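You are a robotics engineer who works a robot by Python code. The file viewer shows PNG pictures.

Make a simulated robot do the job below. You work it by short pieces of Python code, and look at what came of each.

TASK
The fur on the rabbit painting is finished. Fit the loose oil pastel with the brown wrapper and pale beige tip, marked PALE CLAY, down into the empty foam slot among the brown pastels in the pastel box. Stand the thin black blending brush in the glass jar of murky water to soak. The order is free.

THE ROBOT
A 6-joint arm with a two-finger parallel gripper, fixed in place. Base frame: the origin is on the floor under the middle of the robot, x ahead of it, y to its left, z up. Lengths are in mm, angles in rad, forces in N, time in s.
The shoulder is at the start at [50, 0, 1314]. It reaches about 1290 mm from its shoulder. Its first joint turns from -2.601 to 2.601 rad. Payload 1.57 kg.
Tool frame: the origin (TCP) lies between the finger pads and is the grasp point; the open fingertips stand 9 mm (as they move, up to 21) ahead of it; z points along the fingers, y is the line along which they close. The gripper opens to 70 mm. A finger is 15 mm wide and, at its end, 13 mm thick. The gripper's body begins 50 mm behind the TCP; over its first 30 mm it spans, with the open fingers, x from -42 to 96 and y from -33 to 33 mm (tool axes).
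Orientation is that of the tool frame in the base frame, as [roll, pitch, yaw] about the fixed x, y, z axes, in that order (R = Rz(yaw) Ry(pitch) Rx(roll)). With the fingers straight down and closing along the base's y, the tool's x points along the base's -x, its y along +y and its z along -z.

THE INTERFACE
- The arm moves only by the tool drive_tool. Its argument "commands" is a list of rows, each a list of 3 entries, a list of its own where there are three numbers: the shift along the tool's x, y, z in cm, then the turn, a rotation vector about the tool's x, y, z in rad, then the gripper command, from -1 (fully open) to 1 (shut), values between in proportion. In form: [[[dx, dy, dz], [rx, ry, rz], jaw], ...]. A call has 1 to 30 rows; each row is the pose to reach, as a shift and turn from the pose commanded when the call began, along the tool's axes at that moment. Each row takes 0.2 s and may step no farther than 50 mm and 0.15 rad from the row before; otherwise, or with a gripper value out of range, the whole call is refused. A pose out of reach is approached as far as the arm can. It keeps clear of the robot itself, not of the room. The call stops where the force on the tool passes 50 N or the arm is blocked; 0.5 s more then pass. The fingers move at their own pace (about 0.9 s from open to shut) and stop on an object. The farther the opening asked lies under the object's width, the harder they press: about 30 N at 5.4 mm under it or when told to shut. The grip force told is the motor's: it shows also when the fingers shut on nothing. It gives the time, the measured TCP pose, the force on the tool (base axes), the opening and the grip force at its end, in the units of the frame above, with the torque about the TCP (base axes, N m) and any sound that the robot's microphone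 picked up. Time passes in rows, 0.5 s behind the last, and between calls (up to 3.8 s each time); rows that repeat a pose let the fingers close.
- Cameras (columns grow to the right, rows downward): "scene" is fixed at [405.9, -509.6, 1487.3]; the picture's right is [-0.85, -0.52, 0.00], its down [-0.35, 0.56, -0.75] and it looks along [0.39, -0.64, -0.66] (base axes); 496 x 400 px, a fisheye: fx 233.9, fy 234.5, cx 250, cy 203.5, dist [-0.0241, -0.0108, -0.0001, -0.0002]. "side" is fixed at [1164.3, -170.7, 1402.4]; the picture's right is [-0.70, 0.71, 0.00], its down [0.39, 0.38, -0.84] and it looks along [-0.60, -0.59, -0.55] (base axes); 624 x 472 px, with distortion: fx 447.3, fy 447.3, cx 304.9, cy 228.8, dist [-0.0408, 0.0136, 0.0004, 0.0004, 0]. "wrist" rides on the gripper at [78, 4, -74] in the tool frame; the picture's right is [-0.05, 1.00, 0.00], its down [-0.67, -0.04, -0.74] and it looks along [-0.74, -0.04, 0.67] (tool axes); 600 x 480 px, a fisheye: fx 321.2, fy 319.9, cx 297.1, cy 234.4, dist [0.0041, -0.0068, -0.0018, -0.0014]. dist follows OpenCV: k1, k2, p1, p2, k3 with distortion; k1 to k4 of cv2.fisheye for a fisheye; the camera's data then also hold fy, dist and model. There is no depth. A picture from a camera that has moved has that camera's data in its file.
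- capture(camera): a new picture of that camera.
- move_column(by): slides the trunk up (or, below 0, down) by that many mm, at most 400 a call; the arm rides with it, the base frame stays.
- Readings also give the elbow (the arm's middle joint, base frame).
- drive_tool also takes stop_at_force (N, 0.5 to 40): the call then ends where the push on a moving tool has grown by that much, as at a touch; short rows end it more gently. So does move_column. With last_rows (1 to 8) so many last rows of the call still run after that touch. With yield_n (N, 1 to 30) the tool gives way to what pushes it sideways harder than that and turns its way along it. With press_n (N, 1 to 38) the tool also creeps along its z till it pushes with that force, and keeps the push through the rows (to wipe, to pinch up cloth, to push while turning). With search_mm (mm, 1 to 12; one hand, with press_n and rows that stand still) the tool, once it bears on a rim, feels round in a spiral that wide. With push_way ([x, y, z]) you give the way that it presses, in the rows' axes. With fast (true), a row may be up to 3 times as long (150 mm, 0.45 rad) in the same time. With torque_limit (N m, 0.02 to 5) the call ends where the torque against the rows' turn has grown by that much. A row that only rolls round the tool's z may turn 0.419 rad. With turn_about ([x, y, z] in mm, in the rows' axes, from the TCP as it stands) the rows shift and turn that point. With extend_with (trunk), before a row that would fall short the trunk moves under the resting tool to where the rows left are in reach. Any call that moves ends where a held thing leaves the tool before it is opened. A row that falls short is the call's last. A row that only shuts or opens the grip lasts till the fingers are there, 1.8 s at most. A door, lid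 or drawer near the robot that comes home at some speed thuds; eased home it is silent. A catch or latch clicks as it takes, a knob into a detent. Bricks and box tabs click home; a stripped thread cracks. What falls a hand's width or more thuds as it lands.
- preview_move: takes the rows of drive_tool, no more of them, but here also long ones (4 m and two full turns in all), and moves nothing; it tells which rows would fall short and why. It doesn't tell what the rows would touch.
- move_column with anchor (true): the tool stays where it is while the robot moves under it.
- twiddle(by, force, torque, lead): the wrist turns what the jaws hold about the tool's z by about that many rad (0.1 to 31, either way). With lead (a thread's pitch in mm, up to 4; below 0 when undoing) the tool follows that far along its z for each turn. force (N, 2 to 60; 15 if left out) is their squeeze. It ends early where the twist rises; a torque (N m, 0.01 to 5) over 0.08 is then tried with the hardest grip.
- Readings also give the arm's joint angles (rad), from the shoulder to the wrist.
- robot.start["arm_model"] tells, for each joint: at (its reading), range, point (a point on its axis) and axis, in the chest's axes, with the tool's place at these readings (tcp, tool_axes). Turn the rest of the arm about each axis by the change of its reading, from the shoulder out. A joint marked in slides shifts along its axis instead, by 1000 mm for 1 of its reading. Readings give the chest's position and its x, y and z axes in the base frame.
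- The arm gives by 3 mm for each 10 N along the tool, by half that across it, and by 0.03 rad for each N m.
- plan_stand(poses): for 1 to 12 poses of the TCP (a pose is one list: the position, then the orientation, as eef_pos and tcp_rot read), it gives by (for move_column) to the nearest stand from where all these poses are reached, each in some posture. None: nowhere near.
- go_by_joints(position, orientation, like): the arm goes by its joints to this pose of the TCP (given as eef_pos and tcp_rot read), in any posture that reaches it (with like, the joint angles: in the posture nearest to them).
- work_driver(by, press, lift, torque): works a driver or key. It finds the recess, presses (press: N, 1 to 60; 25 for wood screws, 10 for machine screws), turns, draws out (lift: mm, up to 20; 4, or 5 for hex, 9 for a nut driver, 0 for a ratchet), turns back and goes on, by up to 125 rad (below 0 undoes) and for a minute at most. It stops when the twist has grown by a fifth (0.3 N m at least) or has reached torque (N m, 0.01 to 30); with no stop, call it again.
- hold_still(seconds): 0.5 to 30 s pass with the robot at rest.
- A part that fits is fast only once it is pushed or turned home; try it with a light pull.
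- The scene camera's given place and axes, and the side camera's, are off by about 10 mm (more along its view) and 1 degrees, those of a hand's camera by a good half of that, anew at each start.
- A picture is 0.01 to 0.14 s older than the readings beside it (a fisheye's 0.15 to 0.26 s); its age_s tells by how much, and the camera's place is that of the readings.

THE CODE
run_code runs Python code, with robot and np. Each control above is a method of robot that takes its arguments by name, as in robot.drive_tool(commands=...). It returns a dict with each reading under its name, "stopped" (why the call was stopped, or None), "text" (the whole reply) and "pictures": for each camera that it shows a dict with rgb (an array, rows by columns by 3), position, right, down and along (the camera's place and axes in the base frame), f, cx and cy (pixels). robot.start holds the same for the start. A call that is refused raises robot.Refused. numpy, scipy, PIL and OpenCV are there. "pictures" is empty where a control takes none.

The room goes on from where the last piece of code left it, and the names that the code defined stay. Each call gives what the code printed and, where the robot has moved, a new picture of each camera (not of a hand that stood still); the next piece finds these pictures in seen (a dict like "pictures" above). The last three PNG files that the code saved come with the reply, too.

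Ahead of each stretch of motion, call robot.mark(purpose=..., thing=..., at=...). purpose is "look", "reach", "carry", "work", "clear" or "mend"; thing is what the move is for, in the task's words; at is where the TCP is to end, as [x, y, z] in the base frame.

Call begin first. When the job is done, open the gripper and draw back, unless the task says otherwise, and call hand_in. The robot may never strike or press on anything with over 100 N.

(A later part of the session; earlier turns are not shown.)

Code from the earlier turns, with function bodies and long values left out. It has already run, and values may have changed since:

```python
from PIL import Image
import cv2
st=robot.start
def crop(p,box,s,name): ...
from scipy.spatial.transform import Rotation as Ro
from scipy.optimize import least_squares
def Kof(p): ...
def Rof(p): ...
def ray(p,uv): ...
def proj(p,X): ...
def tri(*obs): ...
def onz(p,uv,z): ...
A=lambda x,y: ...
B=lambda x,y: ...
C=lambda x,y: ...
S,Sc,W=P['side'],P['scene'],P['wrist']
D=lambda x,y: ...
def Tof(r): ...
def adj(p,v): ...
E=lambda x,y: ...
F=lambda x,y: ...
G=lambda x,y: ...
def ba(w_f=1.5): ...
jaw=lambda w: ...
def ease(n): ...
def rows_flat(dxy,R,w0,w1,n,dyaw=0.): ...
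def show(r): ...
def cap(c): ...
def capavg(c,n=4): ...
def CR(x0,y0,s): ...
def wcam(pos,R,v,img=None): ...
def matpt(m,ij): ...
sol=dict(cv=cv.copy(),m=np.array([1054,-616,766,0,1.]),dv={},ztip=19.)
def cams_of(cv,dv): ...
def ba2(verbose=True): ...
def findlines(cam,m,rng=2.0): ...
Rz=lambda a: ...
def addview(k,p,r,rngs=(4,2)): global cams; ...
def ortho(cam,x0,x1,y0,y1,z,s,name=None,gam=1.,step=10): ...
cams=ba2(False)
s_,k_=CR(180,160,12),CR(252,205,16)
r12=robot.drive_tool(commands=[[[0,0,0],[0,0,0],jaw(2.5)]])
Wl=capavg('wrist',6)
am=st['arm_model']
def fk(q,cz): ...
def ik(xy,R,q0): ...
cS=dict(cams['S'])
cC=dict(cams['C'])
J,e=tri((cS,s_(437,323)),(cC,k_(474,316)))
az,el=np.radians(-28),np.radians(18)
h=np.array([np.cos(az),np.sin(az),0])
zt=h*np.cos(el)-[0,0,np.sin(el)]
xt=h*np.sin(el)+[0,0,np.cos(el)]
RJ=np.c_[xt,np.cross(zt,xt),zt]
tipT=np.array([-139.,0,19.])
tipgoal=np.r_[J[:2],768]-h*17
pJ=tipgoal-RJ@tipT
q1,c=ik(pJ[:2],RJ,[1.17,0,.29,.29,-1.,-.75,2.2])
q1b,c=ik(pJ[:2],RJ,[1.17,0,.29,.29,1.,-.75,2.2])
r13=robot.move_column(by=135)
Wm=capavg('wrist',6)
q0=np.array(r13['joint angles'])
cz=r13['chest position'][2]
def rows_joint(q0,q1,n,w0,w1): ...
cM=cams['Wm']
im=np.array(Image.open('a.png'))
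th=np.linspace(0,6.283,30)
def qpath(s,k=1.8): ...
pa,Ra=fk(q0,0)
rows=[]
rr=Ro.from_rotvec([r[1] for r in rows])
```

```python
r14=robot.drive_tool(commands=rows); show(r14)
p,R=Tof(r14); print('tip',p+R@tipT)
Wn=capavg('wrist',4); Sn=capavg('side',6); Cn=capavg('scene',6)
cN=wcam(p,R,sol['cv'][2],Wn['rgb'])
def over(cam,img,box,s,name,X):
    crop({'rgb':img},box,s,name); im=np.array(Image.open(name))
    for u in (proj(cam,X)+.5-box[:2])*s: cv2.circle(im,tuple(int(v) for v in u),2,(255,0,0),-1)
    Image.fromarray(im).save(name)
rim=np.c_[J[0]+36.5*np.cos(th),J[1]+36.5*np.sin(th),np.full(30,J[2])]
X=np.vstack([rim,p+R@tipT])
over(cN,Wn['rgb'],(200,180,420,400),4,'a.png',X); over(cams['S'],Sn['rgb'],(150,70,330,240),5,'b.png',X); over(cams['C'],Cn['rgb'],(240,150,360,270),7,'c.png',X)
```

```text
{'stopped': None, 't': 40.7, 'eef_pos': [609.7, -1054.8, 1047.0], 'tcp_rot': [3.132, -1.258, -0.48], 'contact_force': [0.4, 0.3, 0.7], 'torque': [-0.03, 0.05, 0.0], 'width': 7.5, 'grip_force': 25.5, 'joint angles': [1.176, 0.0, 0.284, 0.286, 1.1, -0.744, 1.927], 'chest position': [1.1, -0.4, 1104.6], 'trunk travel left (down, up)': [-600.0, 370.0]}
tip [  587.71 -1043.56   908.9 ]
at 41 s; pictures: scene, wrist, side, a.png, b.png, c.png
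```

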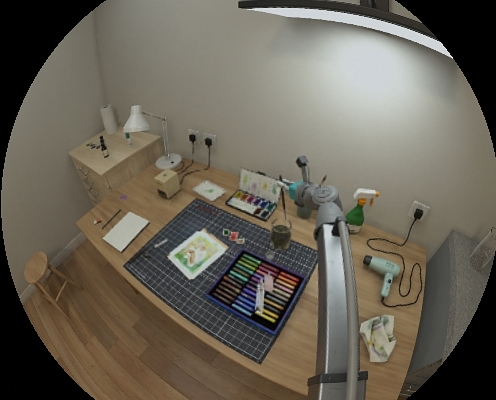

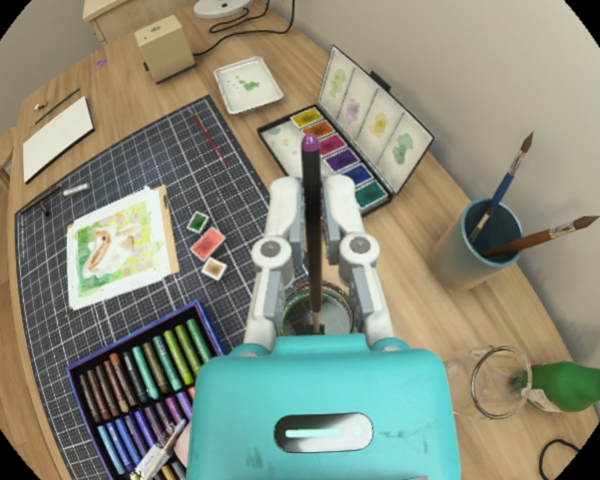

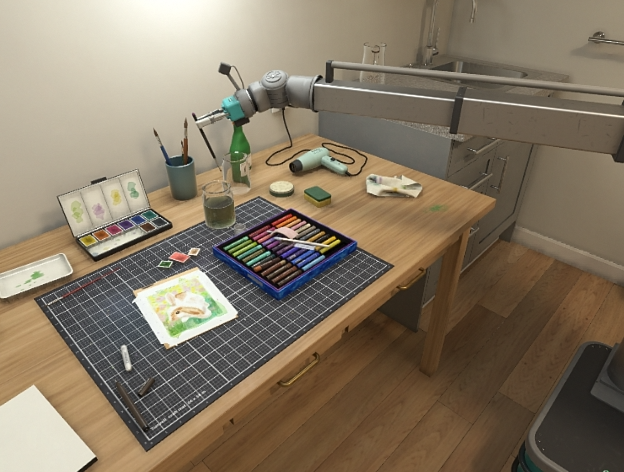

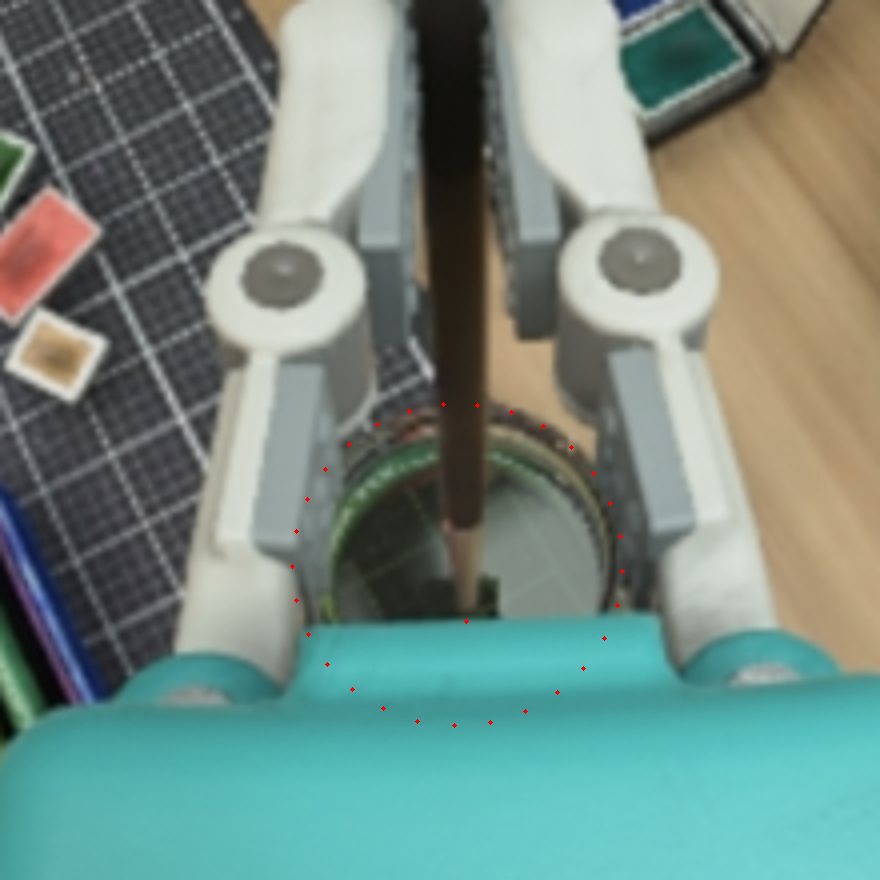

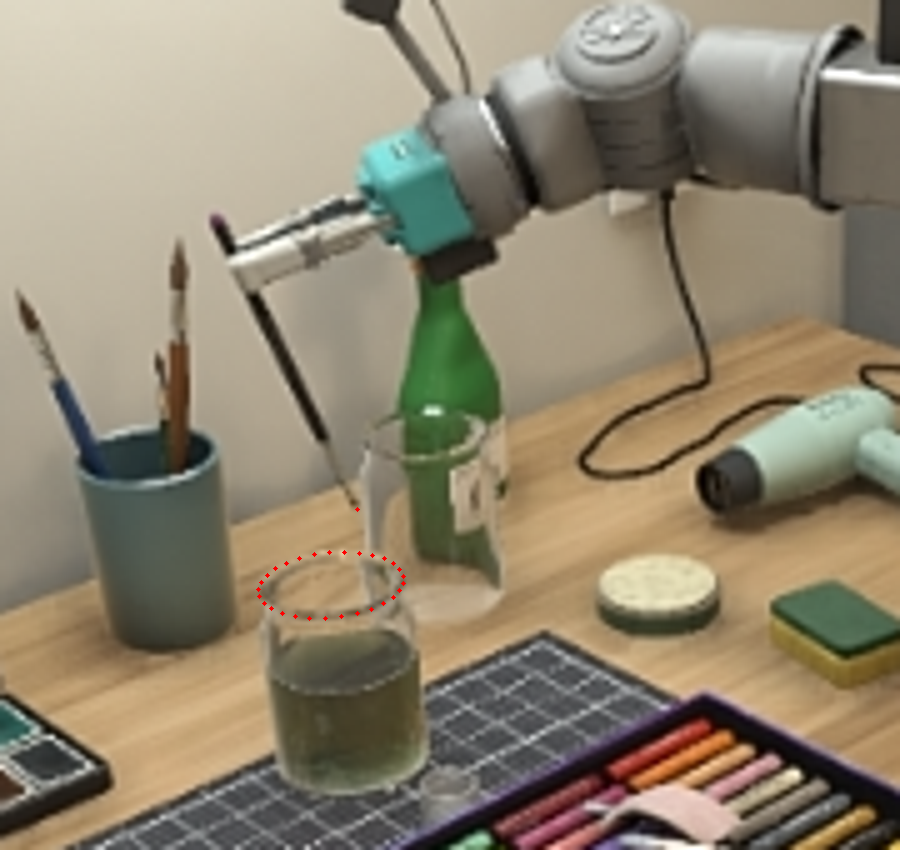

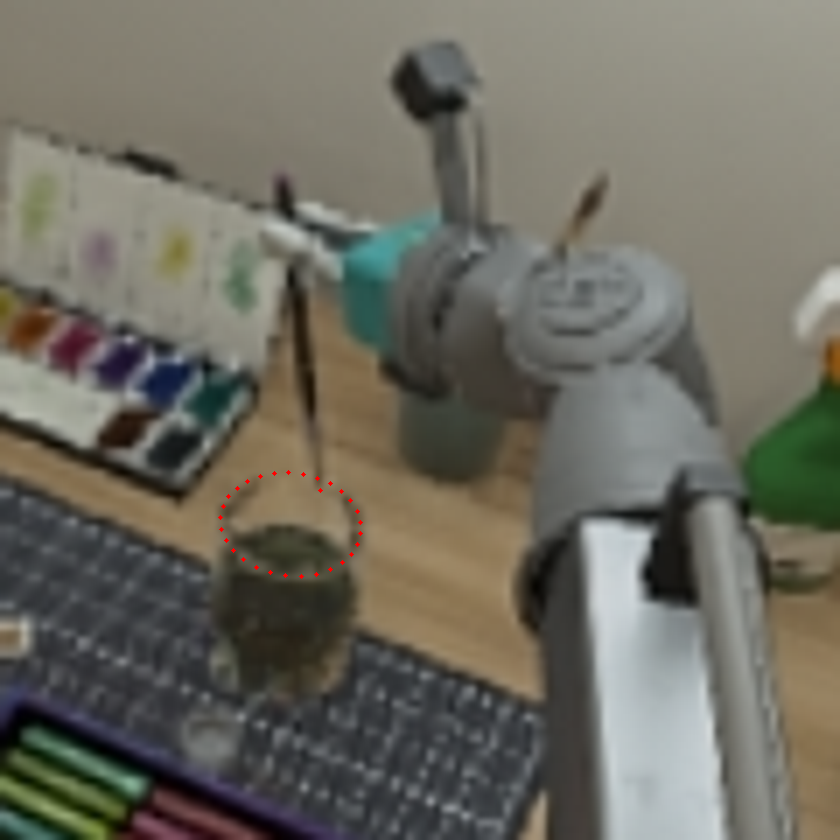

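```python
r15=robot.move_column(by=-140,stop_at_force=2); show(r15)
p,R=Tof(r15); print('tip',p+R@tipT)
Wn=capavg('wrist',4); Sn=capavg('side',6)
crop(Wn,(190,110,440,360),4,'a.png'); crop(Sn,(165,120,305,250),7,'b.png')
```

```text
{'stopped': None, 't': 49.9, 'eef_pos': [610.1, -1054.3, 907.8], 'tcp_rot': [3.132, -1.254, -0.479], 'contact_force': [-0.6, -0.6, -0.8], 'torque': [-0.05, 0.0, 0.0], 'width': 7.5, 'grip_force': 26.0, 'joint angles': [1.176, 0.0, 0.284, 0.286, 1.096, -0.745, 1.929], 'chest position': [0.8, -0.6, 965.8], 'trunk travel left (down, up)': [-460.0, 510.0]}
tip [  587.61 -1042.83   769.8 ]
at 50 s; pictures: scene, wrist, side, a.png, b.png
```

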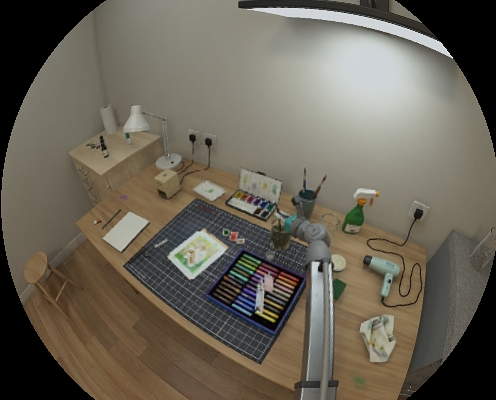

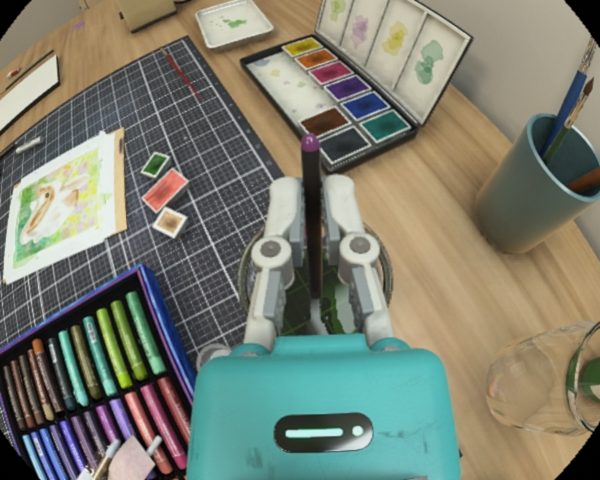

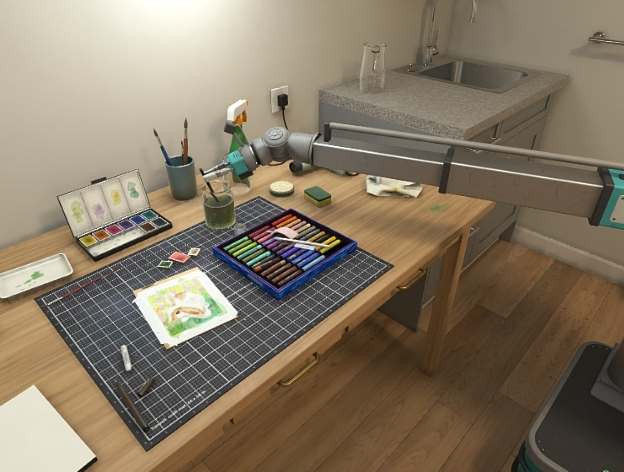

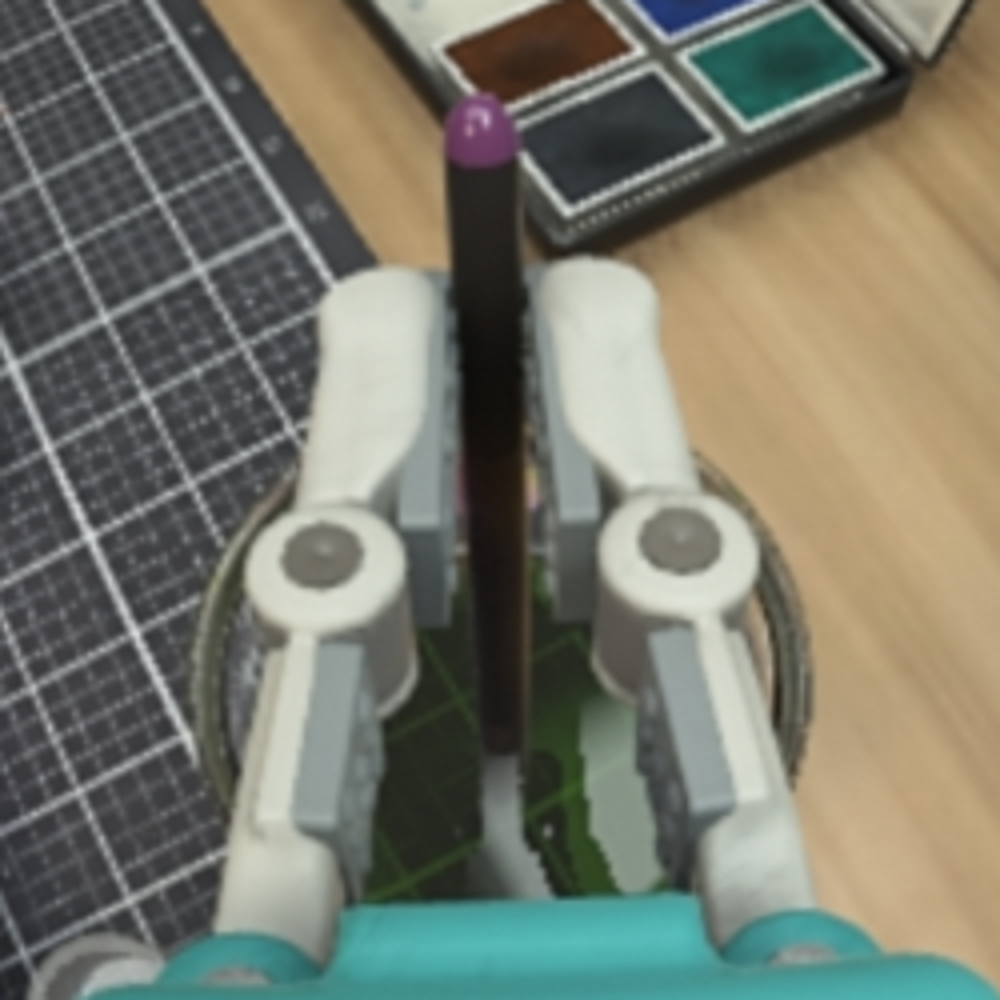

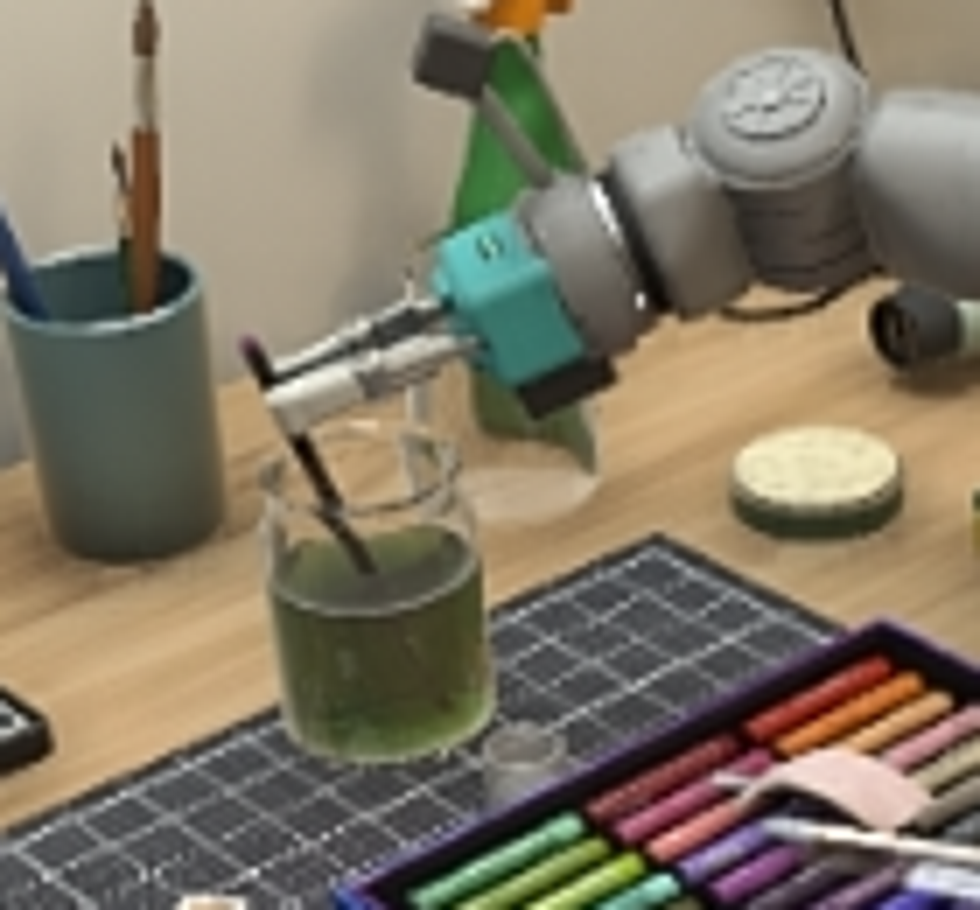

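```python
robot.mark(purpose='clear',thing='thin black blending brush',at=[555,-985,1000])
r16=robot.drive_tool(commands=[[[0,0,0],[0,0,0],jaw(40)]]); print(r16['text'])
Sn=capavg('side',4); crop(Sn,(165,120,305,250),7,'b.png')
```

```text
t: 50.9
eef_pos: [610.0, -1053.9, 907.7]
tcp_rot: [3.132, -1.254, -0.479]
contact_force: [-0.2, -0.7, 0.5]
mean force: [0.27, 0.1, 0.02]
torque: [-0.01, 0.01, -0.03]
width: 39.6
grip_force: 0.0
joint angles: [1.176, 0.0, 0.284, 0.286, 1.094, -0.745, 1.93]
elbow: [415.3, -878.6, 965.8]
joints allow a turn about the tool's z of: [1.047, -4.887]
trunk travel left (down, up): [-460.0, 510.0]
chest position: [0.7, -0.6, 965.8]
chest axes: [[1.0, 0.0, 0.0], [0.0, 1.0, 0.0001], [0.0, -0.0001, 1.0]]
at 51 s; pictures: scene, wrist, side, b.png
```

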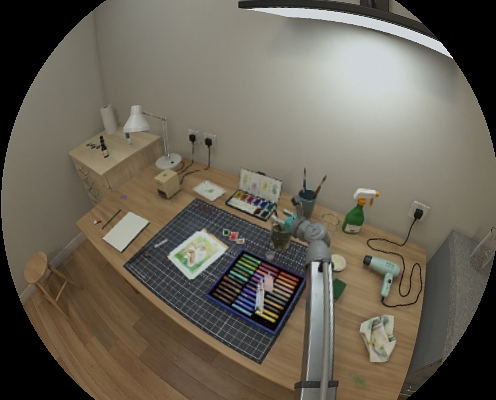

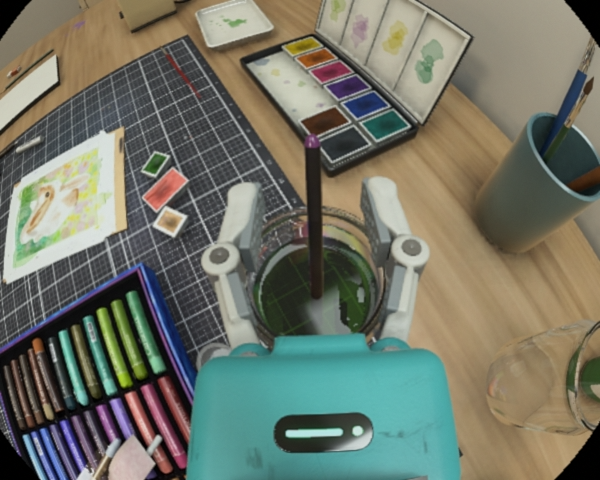

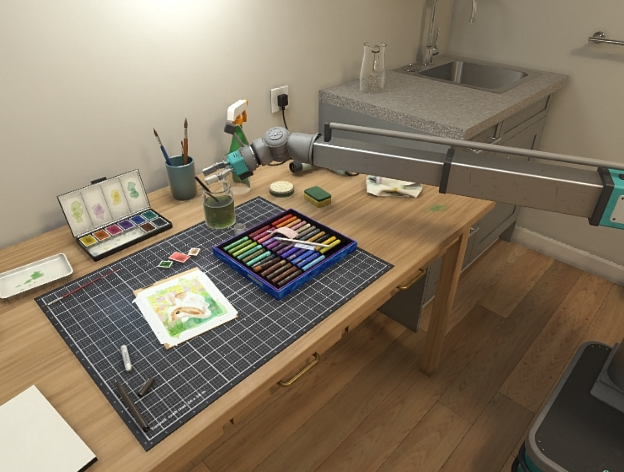

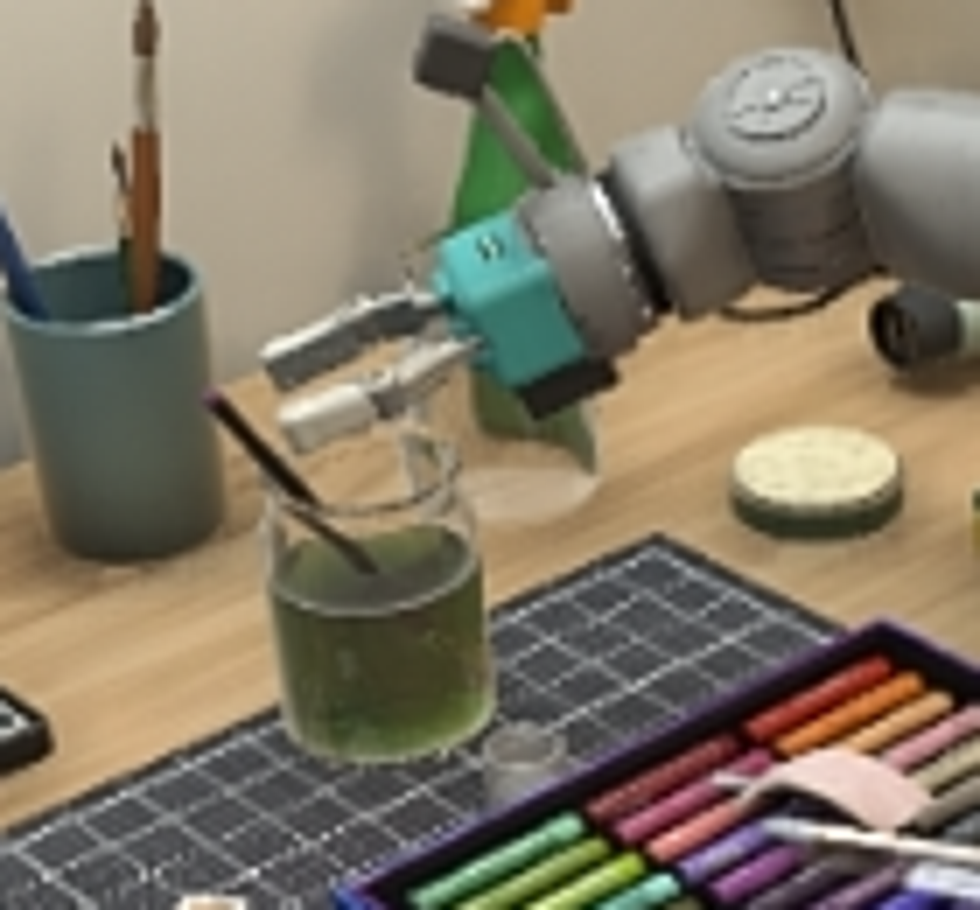

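```python
qa=np.array(r16['joint angles']); qb=qa-[0,0,.06,.06,0,0,0]
robot.mark(purpose='clear',thing='thin black blending brush',at=[float(v) for v in fk(qb,1065.8)[0]])
r=robot.move_column(by=100); show(r)
r17=robot.drive_tool(commands=rows_joint(qa,qb,7,40,70)); show(r17)
Sn=capavg('side',8); crop(Sn,(170,140,400,320),5,'a.png')
Wn=capavg('wrist',4); crop(Wn,(0,120,400,480),3,'b.png')
d=np.abs(Sn['rgb']-np.asarray(S['rgb'],float)).max(2); Image.fromarray(np.clip(d*3,0,255).astype('uint8')).resize((1248,944)).save('c.png')
```

```text
{'stopped': None, 't': 52.6, 'eef_pos': [611.3, -1055.6, 1007.5], 'tcp_rot': [3.132, -1.254, -0.479], 'contact_force': [-0.1, -0.3, -0.2], 'torque': [-0.01, 0.04, 0.0], 'width': 39.6, 'grip_force': 0.0, 'joint angles': [1.176, 0.0, 0.284, 0.286, 1.094, -0.745, 1.929], 'chest position': [0.4, -0.2, 1064.6], 'trunk travel left (down, up)': [-560.0, 410.0]}
{'stopped': None, 't': 54.4, 'eef_pos': [564.2, -943.4, 1005.9], 'tcp_rot': [3.13, -1.254, -0.479], 'contact_force': [-0.5, 0.0, -0.3], 'torque': [0.01, 0.0, 0.02], 'width': 69.6, 'grip_force': 0.1, 'joint angles': [1.176, 0.0, 0.225, 0.227, 1.094, -0.742, 1.93], 'chest position': [0.4, -0.2, 1064.6], 'trunk travel left (down, up)': [-560.0, 410.0]}
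at 54 s; pictures: scene, wrist, side, a.png, b.png, c.png
```

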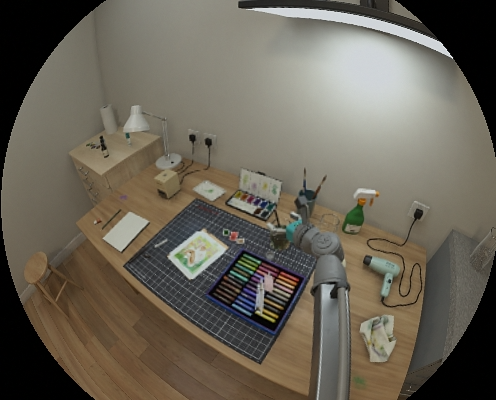

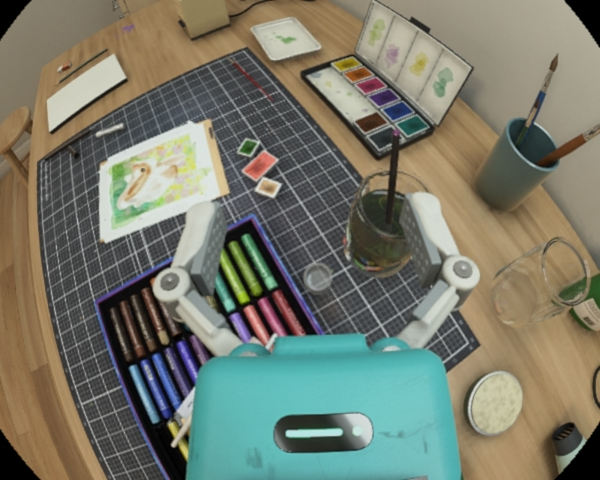

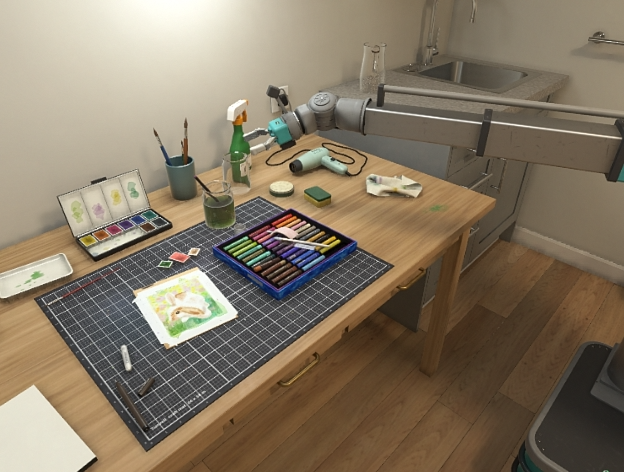

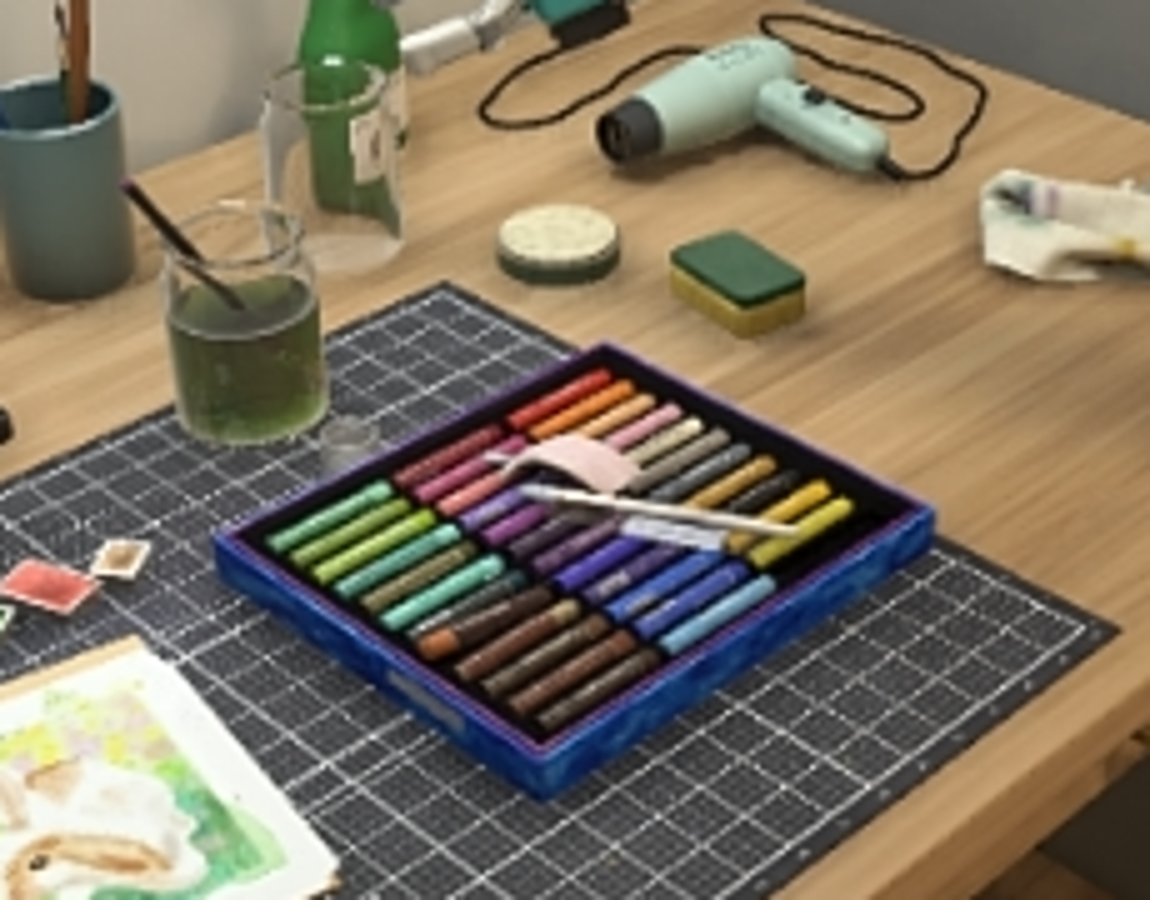

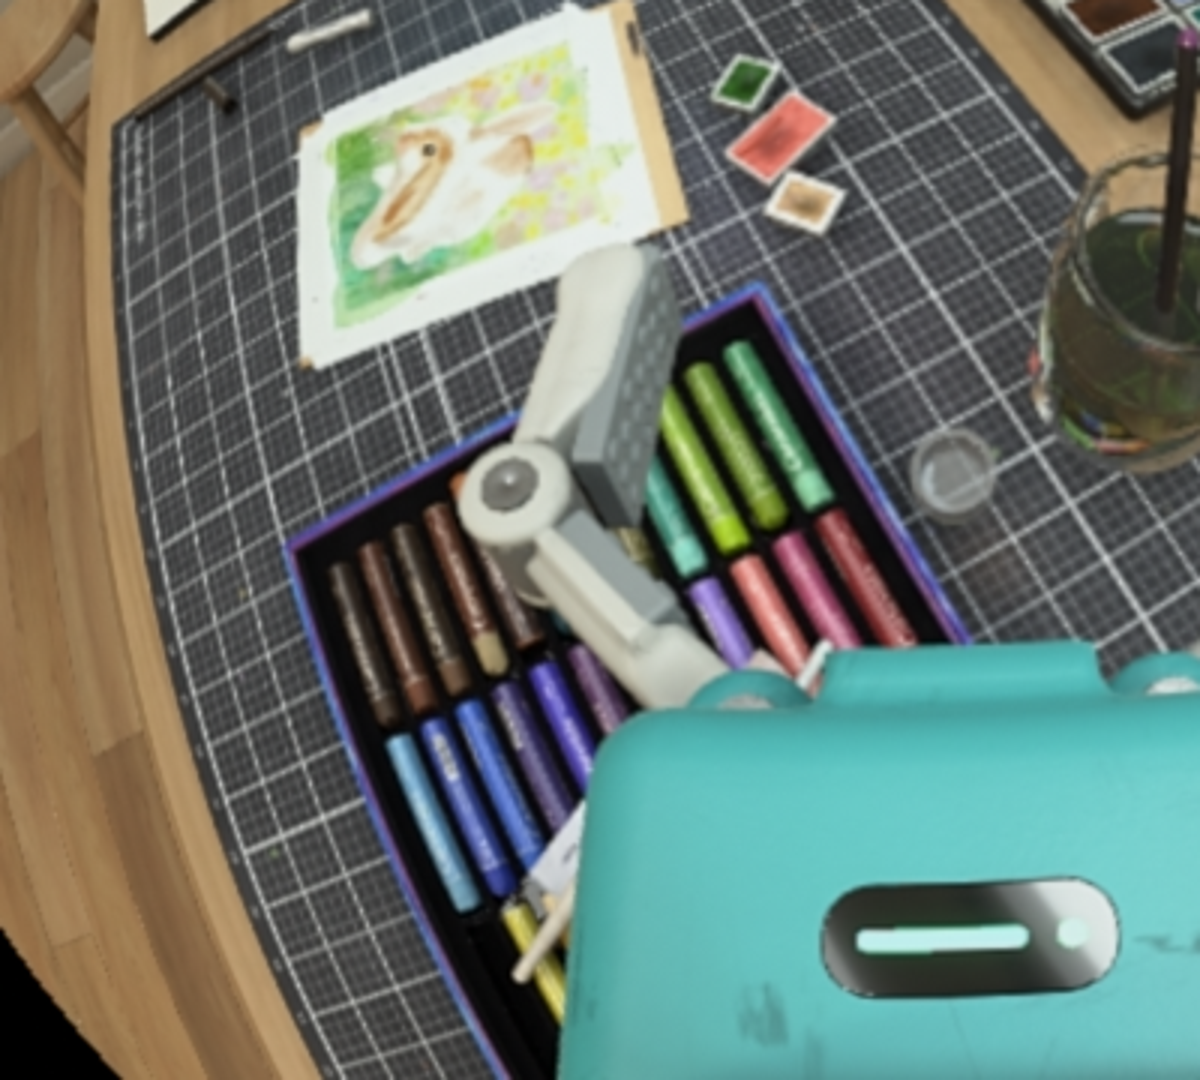

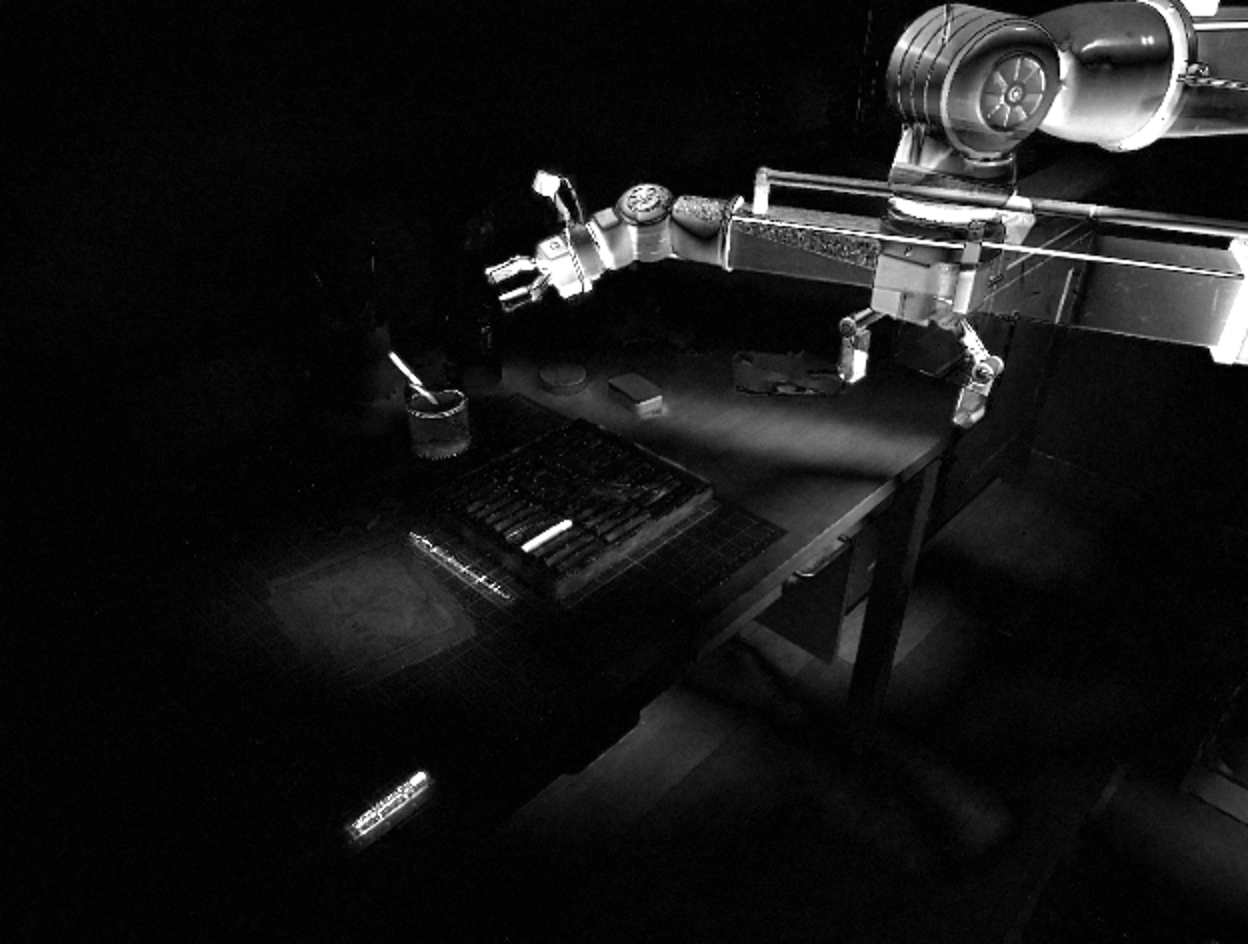

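Request:
hand_in()

```text
Handed in.
```

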